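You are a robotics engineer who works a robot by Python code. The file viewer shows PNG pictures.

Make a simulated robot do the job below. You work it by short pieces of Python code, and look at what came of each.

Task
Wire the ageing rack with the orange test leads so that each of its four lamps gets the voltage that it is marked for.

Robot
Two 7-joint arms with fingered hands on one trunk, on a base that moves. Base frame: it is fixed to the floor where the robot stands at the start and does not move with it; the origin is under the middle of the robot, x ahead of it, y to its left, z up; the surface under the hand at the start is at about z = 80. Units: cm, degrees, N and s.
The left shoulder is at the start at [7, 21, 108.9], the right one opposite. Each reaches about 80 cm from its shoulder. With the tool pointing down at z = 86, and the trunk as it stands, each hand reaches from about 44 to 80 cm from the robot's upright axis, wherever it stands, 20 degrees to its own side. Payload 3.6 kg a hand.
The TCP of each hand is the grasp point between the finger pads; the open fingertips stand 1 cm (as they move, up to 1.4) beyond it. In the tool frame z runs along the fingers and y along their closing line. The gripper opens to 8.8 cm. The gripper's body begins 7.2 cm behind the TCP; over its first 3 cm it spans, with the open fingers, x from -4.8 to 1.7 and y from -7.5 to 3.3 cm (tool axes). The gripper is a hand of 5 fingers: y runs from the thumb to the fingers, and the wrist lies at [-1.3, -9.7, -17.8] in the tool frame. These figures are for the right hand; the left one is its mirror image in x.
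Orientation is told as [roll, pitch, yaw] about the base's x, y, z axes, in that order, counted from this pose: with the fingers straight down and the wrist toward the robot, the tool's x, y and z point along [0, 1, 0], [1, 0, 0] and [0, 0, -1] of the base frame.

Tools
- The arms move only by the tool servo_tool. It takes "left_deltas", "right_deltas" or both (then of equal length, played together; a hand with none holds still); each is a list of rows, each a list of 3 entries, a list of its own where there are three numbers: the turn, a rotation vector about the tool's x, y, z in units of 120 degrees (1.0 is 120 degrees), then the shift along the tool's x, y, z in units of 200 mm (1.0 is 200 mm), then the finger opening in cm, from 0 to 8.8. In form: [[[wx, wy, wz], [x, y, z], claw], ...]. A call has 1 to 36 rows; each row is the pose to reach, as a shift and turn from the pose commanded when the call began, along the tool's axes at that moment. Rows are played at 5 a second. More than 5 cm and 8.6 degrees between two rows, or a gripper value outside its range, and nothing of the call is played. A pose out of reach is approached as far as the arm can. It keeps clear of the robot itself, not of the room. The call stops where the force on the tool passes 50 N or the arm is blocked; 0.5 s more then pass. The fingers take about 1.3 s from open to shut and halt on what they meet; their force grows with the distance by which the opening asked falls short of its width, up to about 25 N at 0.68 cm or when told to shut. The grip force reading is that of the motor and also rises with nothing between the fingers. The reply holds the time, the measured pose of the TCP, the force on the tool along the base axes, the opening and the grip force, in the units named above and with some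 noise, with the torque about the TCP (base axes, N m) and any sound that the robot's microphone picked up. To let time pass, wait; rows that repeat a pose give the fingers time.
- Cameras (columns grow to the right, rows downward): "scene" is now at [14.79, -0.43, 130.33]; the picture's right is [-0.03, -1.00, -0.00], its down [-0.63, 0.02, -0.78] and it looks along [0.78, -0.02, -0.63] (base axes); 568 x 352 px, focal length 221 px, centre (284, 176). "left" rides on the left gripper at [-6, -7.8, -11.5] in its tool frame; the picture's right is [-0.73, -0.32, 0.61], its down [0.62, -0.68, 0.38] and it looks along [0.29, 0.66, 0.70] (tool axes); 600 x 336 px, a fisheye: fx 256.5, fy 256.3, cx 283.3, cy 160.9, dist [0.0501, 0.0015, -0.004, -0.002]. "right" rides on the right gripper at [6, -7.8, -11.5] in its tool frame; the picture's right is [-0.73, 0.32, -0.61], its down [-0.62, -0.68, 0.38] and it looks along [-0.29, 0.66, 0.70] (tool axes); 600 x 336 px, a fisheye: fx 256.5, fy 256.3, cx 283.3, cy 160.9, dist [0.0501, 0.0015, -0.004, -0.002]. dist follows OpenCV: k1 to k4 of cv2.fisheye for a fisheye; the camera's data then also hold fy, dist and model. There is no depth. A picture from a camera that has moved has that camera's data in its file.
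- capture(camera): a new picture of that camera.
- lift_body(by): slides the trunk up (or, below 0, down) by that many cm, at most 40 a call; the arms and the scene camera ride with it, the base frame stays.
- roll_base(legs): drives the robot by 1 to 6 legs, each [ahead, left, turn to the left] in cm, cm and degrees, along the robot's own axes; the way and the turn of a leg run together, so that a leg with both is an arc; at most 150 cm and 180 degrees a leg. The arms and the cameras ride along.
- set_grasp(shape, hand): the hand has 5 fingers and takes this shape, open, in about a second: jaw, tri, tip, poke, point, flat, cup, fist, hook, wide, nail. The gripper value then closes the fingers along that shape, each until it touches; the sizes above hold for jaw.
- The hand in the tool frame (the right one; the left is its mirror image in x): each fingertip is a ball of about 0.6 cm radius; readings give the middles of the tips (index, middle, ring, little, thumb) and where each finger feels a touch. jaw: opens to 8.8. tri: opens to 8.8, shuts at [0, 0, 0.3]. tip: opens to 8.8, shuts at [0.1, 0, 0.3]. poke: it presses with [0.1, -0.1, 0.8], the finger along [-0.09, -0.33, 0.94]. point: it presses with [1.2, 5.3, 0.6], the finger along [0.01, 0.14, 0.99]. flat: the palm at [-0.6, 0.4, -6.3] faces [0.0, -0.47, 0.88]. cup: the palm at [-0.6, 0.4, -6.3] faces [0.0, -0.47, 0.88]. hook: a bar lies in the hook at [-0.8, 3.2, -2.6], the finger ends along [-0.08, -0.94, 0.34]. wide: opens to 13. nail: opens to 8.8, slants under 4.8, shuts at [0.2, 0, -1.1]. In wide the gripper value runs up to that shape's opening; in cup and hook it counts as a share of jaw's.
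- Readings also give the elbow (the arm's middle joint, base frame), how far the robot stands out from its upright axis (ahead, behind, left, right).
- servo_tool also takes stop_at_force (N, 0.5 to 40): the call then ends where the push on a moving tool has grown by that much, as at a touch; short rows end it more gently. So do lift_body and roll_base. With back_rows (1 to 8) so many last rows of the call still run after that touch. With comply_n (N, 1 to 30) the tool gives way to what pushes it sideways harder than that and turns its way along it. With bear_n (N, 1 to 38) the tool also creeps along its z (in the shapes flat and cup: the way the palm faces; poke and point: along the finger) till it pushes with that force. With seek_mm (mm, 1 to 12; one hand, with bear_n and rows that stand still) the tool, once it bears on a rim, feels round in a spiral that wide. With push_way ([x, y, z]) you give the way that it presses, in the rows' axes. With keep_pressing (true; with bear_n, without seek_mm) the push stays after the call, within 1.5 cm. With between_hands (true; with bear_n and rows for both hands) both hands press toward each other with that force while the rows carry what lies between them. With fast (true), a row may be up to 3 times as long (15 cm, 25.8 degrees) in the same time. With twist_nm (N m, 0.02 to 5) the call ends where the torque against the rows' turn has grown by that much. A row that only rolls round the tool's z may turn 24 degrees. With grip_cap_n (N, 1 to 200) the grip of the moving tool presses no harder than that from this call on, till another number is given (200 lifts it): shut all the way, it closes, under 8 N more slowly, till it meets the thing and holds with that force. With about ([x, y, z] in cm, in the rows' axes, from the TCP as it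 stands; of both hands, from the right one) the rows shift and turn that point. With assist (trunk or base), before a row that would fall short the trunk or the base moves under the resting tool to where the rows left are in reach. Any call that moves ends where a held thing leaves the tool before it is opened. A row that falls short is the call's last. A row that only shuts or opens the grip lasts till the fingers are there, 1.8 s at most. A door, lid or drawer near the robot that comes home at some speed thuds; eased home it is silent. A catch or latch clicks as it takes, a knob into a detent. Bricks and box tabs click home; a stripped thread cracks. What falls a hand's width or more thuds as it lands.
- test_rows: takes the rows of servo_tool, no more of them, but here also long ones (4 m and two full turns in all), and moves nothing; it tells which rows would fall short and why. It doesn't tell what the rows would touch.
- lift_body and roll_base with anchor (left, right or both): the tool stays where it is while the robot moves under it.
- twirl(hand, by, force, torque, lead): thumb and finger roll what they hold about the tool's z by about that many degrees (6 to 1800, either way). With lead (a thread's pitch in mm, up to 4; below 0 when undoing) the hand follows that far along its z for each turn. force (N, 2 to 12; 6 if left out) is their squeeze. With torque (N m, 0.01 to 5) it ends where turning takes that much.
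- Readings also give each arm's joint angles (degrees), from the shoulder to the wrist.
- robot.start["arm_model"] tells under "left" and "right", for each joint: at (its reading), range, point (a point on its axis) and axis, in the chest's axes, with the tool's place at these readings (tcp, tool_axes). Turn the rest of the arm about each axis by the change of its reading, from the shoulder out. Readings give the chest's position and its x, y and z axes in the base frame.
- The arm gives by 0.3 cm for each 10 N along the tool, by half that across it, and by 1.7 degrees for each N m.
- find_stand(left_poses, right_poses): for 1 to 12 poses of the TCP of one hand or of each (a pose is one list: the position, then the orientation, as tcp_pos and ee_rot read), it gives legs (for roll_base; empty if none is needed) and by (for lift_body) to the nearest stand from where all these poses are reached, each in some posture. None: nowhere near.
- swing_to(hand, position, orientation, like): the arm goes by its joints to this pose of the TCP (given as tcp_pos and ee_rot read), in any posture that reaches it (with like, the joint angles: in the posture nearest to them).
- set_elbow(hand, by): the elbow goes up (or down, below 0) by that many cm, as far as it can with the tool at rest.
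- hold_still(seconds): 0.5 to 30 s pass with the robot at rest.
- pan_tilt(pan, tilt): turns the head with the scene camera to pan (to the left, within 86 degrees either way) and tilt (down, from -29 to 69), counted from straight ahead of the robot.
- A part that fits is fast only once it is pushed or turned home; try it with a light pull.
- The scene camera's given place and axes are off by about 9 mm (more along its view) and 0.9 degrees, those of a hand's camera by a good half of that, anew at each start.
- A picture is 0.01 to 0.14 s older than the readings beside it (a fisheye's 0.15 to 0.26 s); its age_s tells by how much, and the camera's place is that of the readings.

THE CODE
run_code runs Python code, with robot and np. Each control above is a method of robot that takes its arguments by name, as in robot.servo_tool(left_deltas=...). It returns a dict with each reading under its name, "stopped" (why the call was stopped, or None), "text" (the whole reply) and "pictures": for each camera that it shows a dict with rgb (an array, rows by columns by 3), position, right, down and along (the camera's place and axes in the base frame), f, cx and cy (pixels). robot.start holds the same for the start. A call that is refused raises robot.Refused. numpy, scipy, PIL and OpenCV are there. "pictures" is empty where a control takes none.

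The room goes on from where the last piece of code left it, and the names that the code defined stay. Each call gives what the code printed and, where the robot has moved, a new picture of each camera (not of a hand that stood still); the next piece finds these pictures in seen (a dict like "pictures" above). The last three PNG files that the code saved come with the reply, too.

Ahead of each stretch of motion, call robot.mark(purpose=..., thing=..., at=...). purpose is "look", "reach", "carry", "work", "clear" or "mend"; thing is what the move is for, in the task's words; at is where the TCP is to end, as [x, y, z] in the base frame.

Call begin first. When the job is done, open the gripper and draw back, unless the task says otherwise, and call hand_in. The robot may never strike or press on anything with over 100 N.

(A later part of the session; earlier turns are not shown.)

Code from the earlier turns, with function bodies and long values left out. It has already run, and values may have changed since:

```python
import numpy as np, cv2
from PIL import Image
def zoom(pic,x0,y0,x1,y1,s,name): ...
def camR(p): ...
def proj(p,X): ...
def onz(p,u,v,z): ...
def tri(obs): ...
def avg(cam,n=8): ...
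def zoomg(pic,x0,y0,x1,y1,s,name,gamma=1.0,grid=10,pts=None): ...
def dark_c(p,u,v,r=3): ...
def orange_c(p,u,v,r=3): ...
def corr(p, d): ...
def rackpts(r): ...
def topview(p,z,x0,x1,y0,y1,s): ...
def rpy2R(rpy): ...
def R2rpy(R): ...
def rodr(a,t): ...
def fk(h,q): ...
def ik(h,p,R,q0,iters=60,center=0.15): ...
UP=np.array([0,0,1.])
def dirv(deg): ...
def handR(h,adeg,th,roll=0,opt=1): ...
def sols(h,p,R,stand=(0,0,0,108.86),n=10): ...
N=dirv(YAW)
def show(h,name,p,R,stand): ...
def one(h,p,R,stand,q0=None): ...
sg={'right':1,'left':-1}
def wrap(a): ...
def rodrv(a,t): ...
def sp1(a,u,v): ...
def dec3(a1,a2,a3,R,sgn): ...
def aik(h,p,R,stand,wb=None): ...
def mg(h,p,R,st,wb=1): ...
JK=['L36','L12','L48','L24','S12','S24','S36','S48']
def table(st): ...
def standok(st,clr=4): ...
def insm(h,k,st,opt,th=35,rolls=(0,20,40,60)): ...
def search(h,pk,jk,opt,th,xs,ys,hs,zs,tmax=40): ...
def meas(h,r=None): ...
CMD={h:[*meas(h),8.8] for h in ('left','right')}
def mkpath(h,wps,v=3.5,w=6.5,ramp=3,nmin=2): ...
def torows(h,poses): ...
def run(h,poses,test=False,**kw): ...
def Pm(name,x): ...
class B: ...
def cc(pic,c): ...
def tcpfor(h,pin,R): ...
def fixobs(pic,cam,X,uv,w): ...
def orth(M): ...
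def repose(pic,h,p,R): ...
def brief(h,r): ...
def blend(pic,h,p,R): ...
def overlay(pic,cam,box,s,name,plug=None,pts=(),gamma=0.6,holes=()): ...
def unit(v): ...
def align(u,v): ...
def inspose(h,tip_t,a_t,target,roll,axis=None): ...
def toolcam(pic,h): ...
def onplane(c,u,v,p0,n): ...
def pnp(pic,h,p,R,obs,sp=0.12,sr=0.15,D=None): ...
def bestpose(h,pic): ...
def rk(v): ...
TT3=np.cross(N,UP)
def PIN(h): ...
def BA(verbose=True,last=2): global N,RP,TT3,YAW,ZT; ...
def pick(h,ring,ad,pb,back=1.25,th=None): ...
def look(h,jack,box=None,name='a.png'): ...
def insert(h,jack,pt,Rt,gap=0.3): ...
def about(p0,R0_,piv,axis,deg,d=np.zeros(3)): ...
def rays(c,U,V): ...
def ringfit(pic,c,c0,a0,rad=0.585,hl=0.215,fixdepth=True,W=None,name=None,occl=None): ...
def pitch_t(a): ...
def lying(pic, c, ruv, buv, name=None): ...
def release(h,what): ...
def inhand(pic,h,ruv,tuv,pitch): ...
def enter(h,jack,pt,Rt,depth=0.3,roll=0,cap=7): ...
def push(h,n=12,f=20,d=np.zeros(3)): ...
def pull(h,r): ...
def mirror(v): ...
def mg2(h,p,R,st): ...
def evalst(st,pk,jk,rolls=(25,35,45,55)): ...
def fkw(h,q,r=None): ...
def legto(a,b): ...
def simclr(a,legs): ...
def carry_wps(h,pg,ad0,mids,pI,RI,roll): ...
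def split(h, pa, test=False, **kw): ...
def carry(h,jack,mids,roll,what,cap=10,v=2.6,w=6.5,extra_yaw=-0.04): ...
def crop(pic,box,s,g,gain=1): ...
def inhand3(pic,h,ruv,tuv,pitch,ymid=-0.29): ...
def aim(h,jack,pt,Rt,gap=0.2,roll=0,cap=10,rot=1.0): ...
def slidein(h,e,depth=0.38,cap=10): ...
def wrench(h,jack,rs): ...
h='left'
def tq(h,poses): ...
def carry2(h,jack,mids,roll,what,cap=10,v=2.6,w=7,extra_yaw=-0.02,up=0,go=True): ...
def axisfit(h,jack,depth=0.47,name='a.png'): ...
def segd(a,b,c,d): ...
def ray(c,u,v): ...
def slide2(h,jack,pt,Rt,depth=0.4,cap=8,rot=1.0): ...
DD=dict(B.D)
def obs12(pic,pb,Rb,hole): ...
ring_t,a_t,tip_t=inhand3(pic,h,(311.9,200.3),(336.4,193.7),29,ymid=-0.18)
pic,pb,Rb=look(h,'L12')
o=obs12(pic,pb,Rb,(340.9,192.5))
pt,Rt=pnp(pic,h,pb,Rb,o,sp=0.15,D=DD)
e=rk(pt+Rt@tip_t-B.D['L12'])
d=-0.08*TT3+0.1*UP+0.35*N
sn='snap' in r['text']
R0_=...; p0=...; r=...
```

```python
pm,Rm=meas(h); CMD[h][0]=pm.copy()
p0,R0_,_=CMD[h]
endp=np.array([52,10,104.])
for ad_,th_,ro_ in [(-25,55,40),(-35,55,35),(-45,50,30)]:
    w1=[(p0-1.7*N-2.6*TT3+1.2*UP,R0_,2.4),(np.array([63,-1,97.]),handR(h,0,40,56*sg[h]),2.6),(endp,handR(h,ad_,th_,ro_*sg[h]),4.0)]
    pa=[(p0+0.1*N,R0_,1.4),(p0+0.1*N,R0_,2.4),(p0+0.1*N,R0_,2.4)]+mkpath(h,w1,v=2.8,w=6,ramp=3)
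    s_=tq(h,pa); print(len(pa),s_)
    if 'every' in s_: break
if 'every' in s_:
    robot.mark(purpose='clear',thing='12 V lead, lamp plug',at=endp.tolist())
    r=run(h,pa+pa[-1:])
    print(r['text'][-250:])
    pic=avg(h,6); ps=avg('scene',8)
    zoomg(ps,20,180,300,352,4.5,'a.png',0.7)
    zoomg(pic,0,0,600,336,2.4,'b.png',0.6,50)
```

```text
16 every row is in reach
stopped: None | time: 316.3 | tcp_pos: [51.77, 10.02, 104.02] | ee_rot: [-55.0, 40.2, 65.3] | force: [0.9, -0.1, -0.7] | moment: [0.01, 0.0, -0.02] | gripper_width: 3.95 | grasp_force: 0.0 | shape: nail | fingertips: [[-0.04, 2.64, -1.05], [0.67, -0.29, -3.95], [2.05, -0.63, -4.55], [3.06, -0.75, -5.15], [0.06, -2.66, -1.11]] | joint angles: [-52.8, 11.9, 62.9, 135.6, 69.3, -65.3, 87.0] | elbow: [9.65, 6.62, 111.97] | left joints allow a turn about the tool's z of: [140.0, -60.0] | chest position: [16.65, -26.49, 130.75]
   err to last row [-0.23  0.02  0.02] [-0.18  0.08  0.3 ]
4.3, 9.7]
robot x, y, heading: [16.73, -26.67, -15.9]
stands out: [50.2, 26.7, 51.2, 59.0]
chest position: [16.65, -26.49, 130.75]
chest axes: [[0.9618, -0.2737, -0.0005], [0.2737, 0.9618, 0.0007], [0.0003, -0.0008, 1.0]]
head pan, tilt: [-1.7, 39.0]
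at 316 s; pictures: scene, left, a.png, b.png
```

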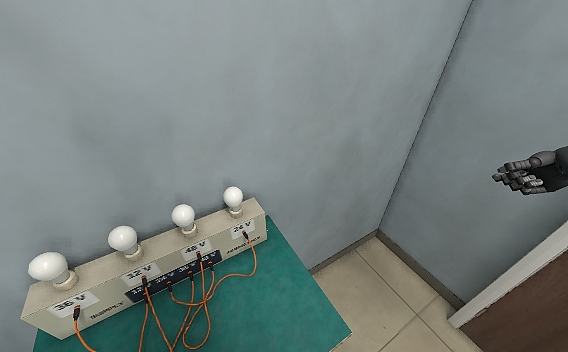

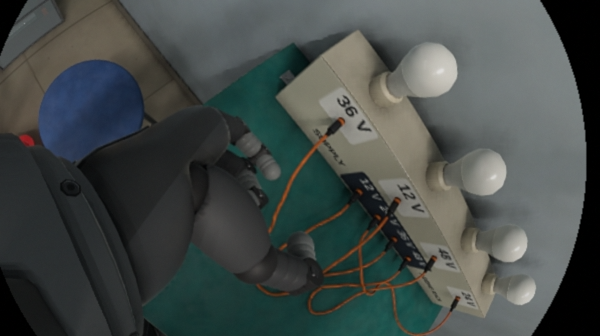

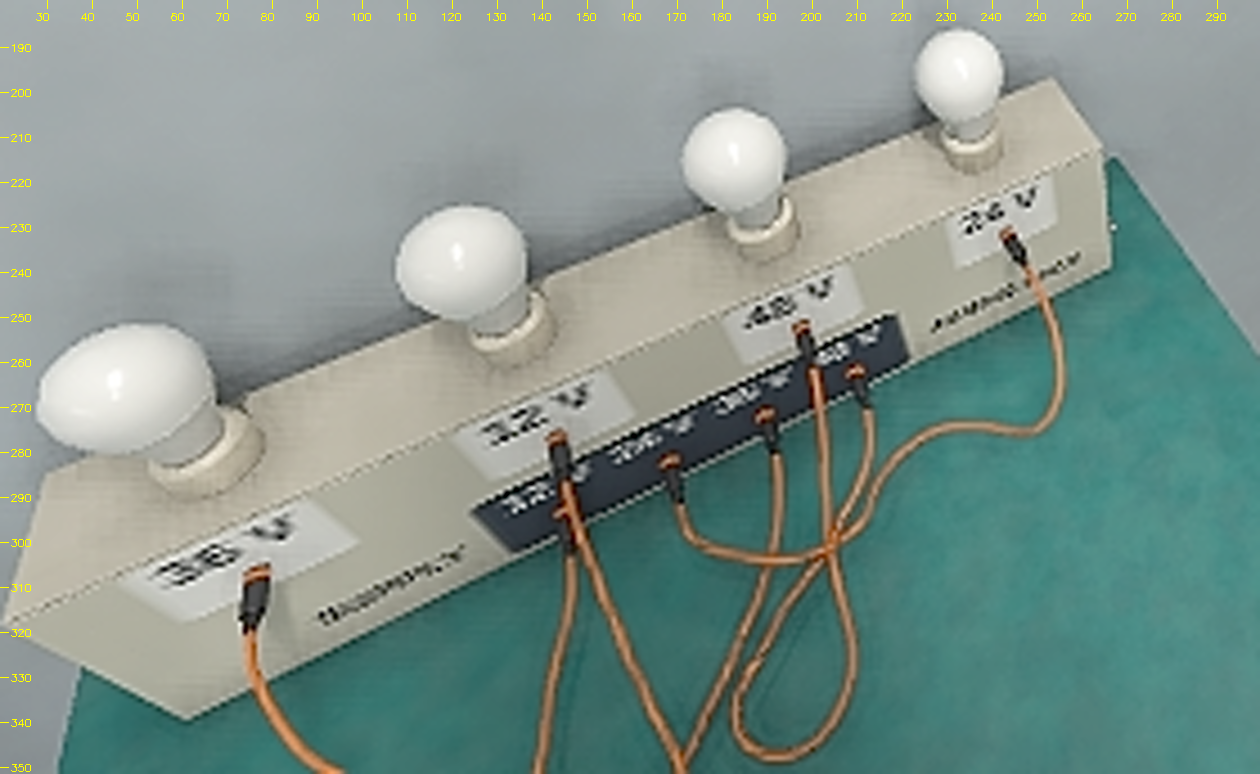

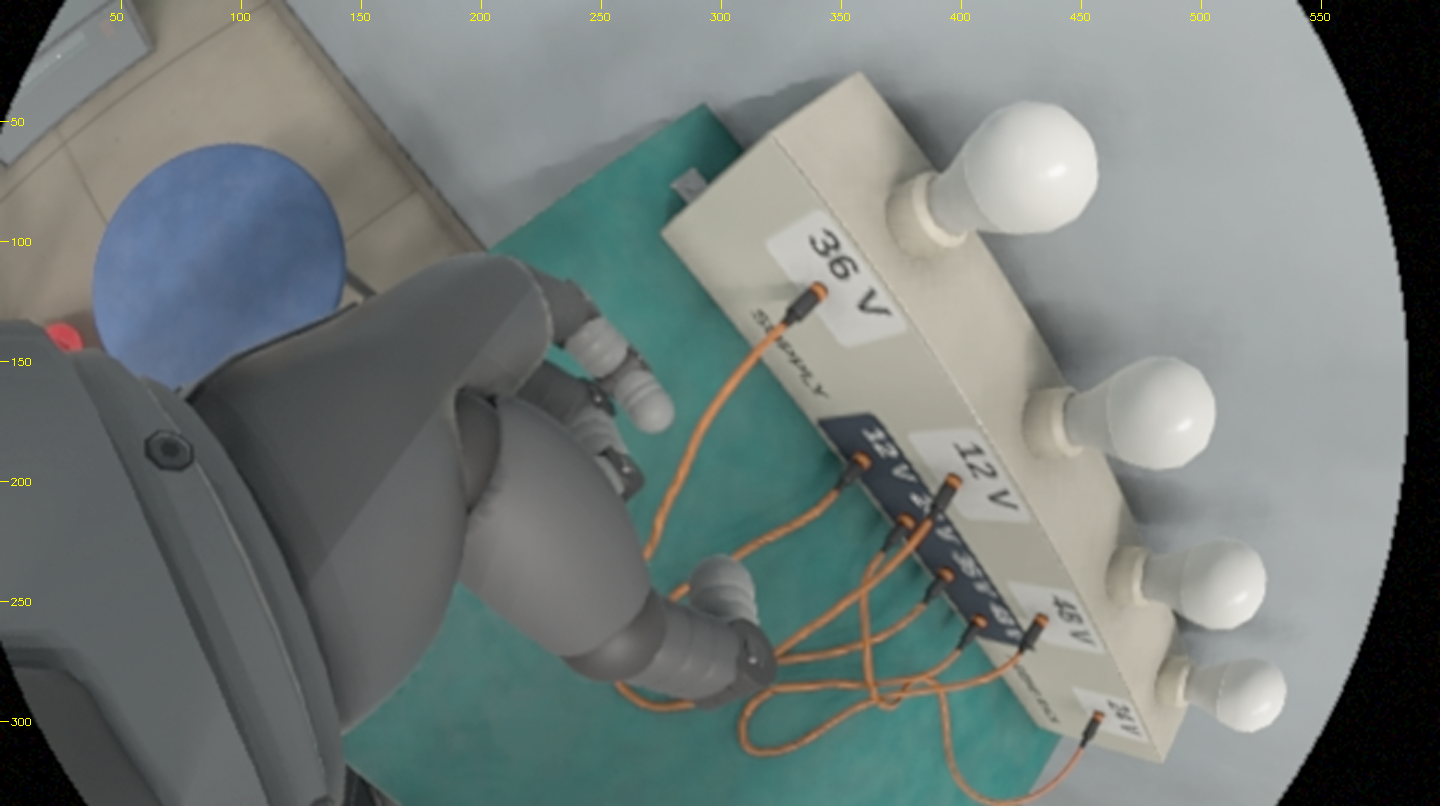

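```python
pm,Rm=meas(h); CMD[h][0]=pm; pb,Rb=bestpose(h,pic); c=cc(repose(pic,h,pb,Rb),'L'); cs=cc(ps,'S')
tiles=[]
for k in JK:
    row=[]
    for P_,cam,w_ in ((pic,c,16),(ps,cs,12)):
        q=proj(cam,B.D[k]-0.42*N); q2=proj(cam,B.D[k]-0.97*N)
        x0,y0=int(q[0])-w_,int(q[1])-w_; s=160/w_/1.0
        im=cv2.resize((255*(P_['rgb'][y0:y0+2*w_,x0:x0+2*w_]/255.)**0.6).astype(np.uint8),(320,320),interpolation=cv2.INTER_CUBIC)
        for qq,col in ((q,(0,255,255)),(q2,(255,0,255))): cv2.circle(im,tuple(np.round((qq-[x0,y0]+.5)*s).astype(int).tolist()),3,col,-1)
        cv2.putText(im,k,(4,18),0,.6,(255,255,0),2); row.append(im)
    tiles.append(np.vstack(row))
Image.fromarray(np.vstack([np.hstack(tiles[:4]),np.hstack(tiles[4:])])).save('a.png')
```

```text
at 316 s; pictures: a.png
```

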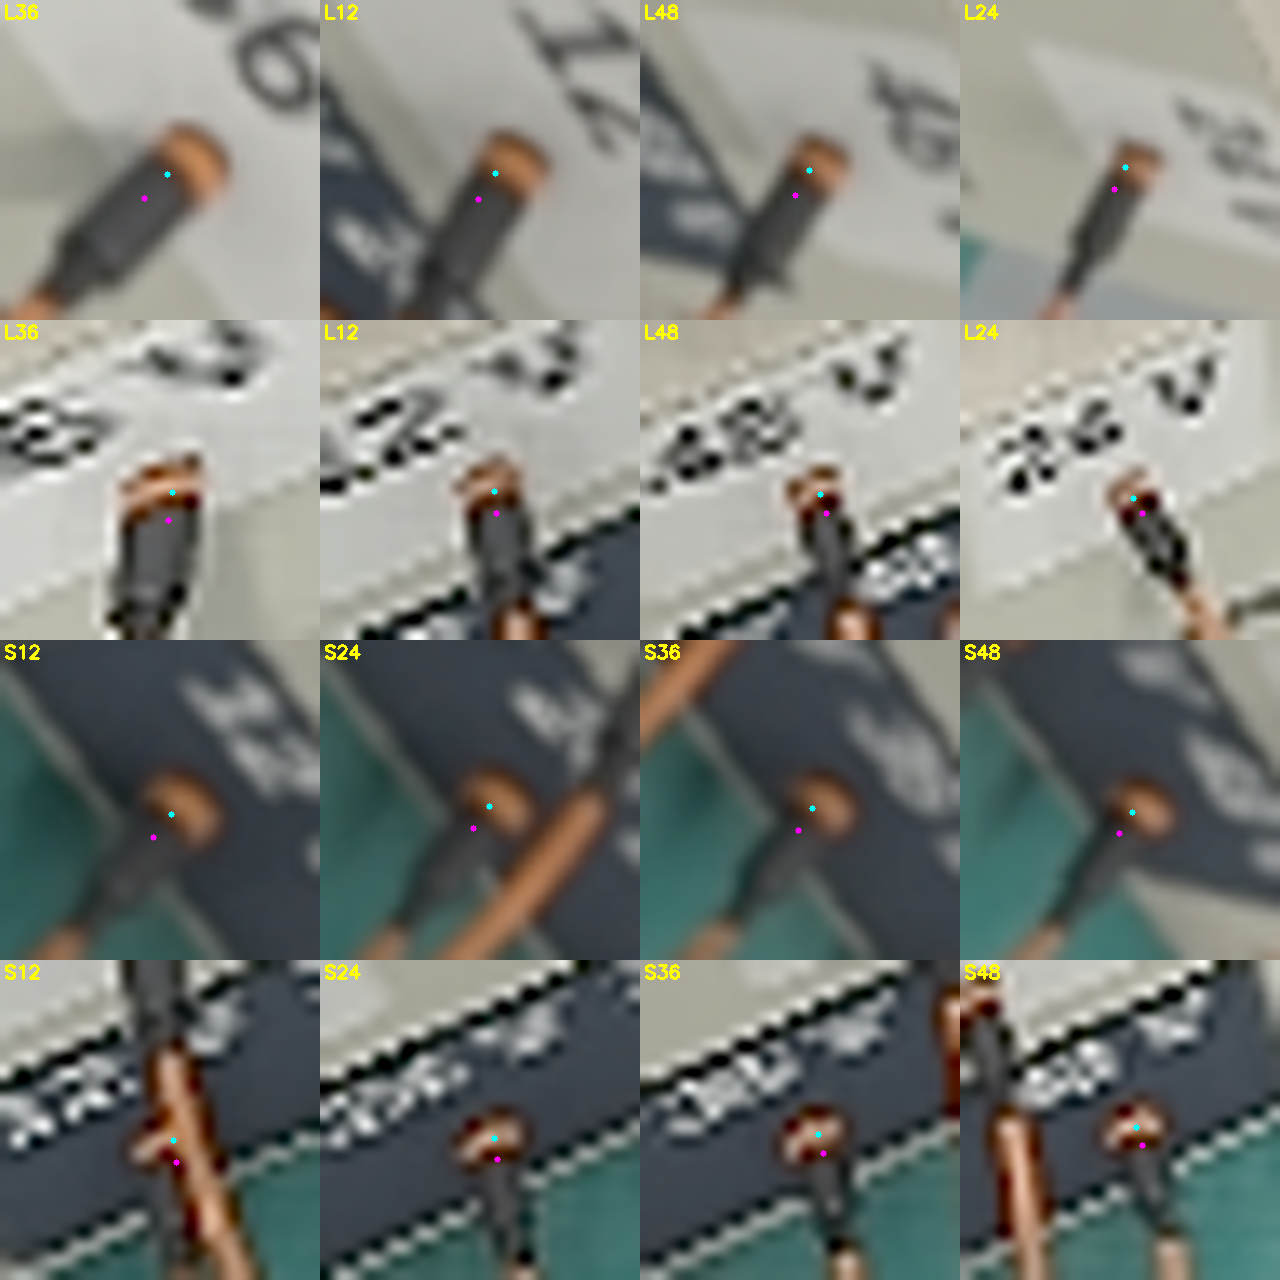

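Request:
hand_in()

```text
Handed in.
```

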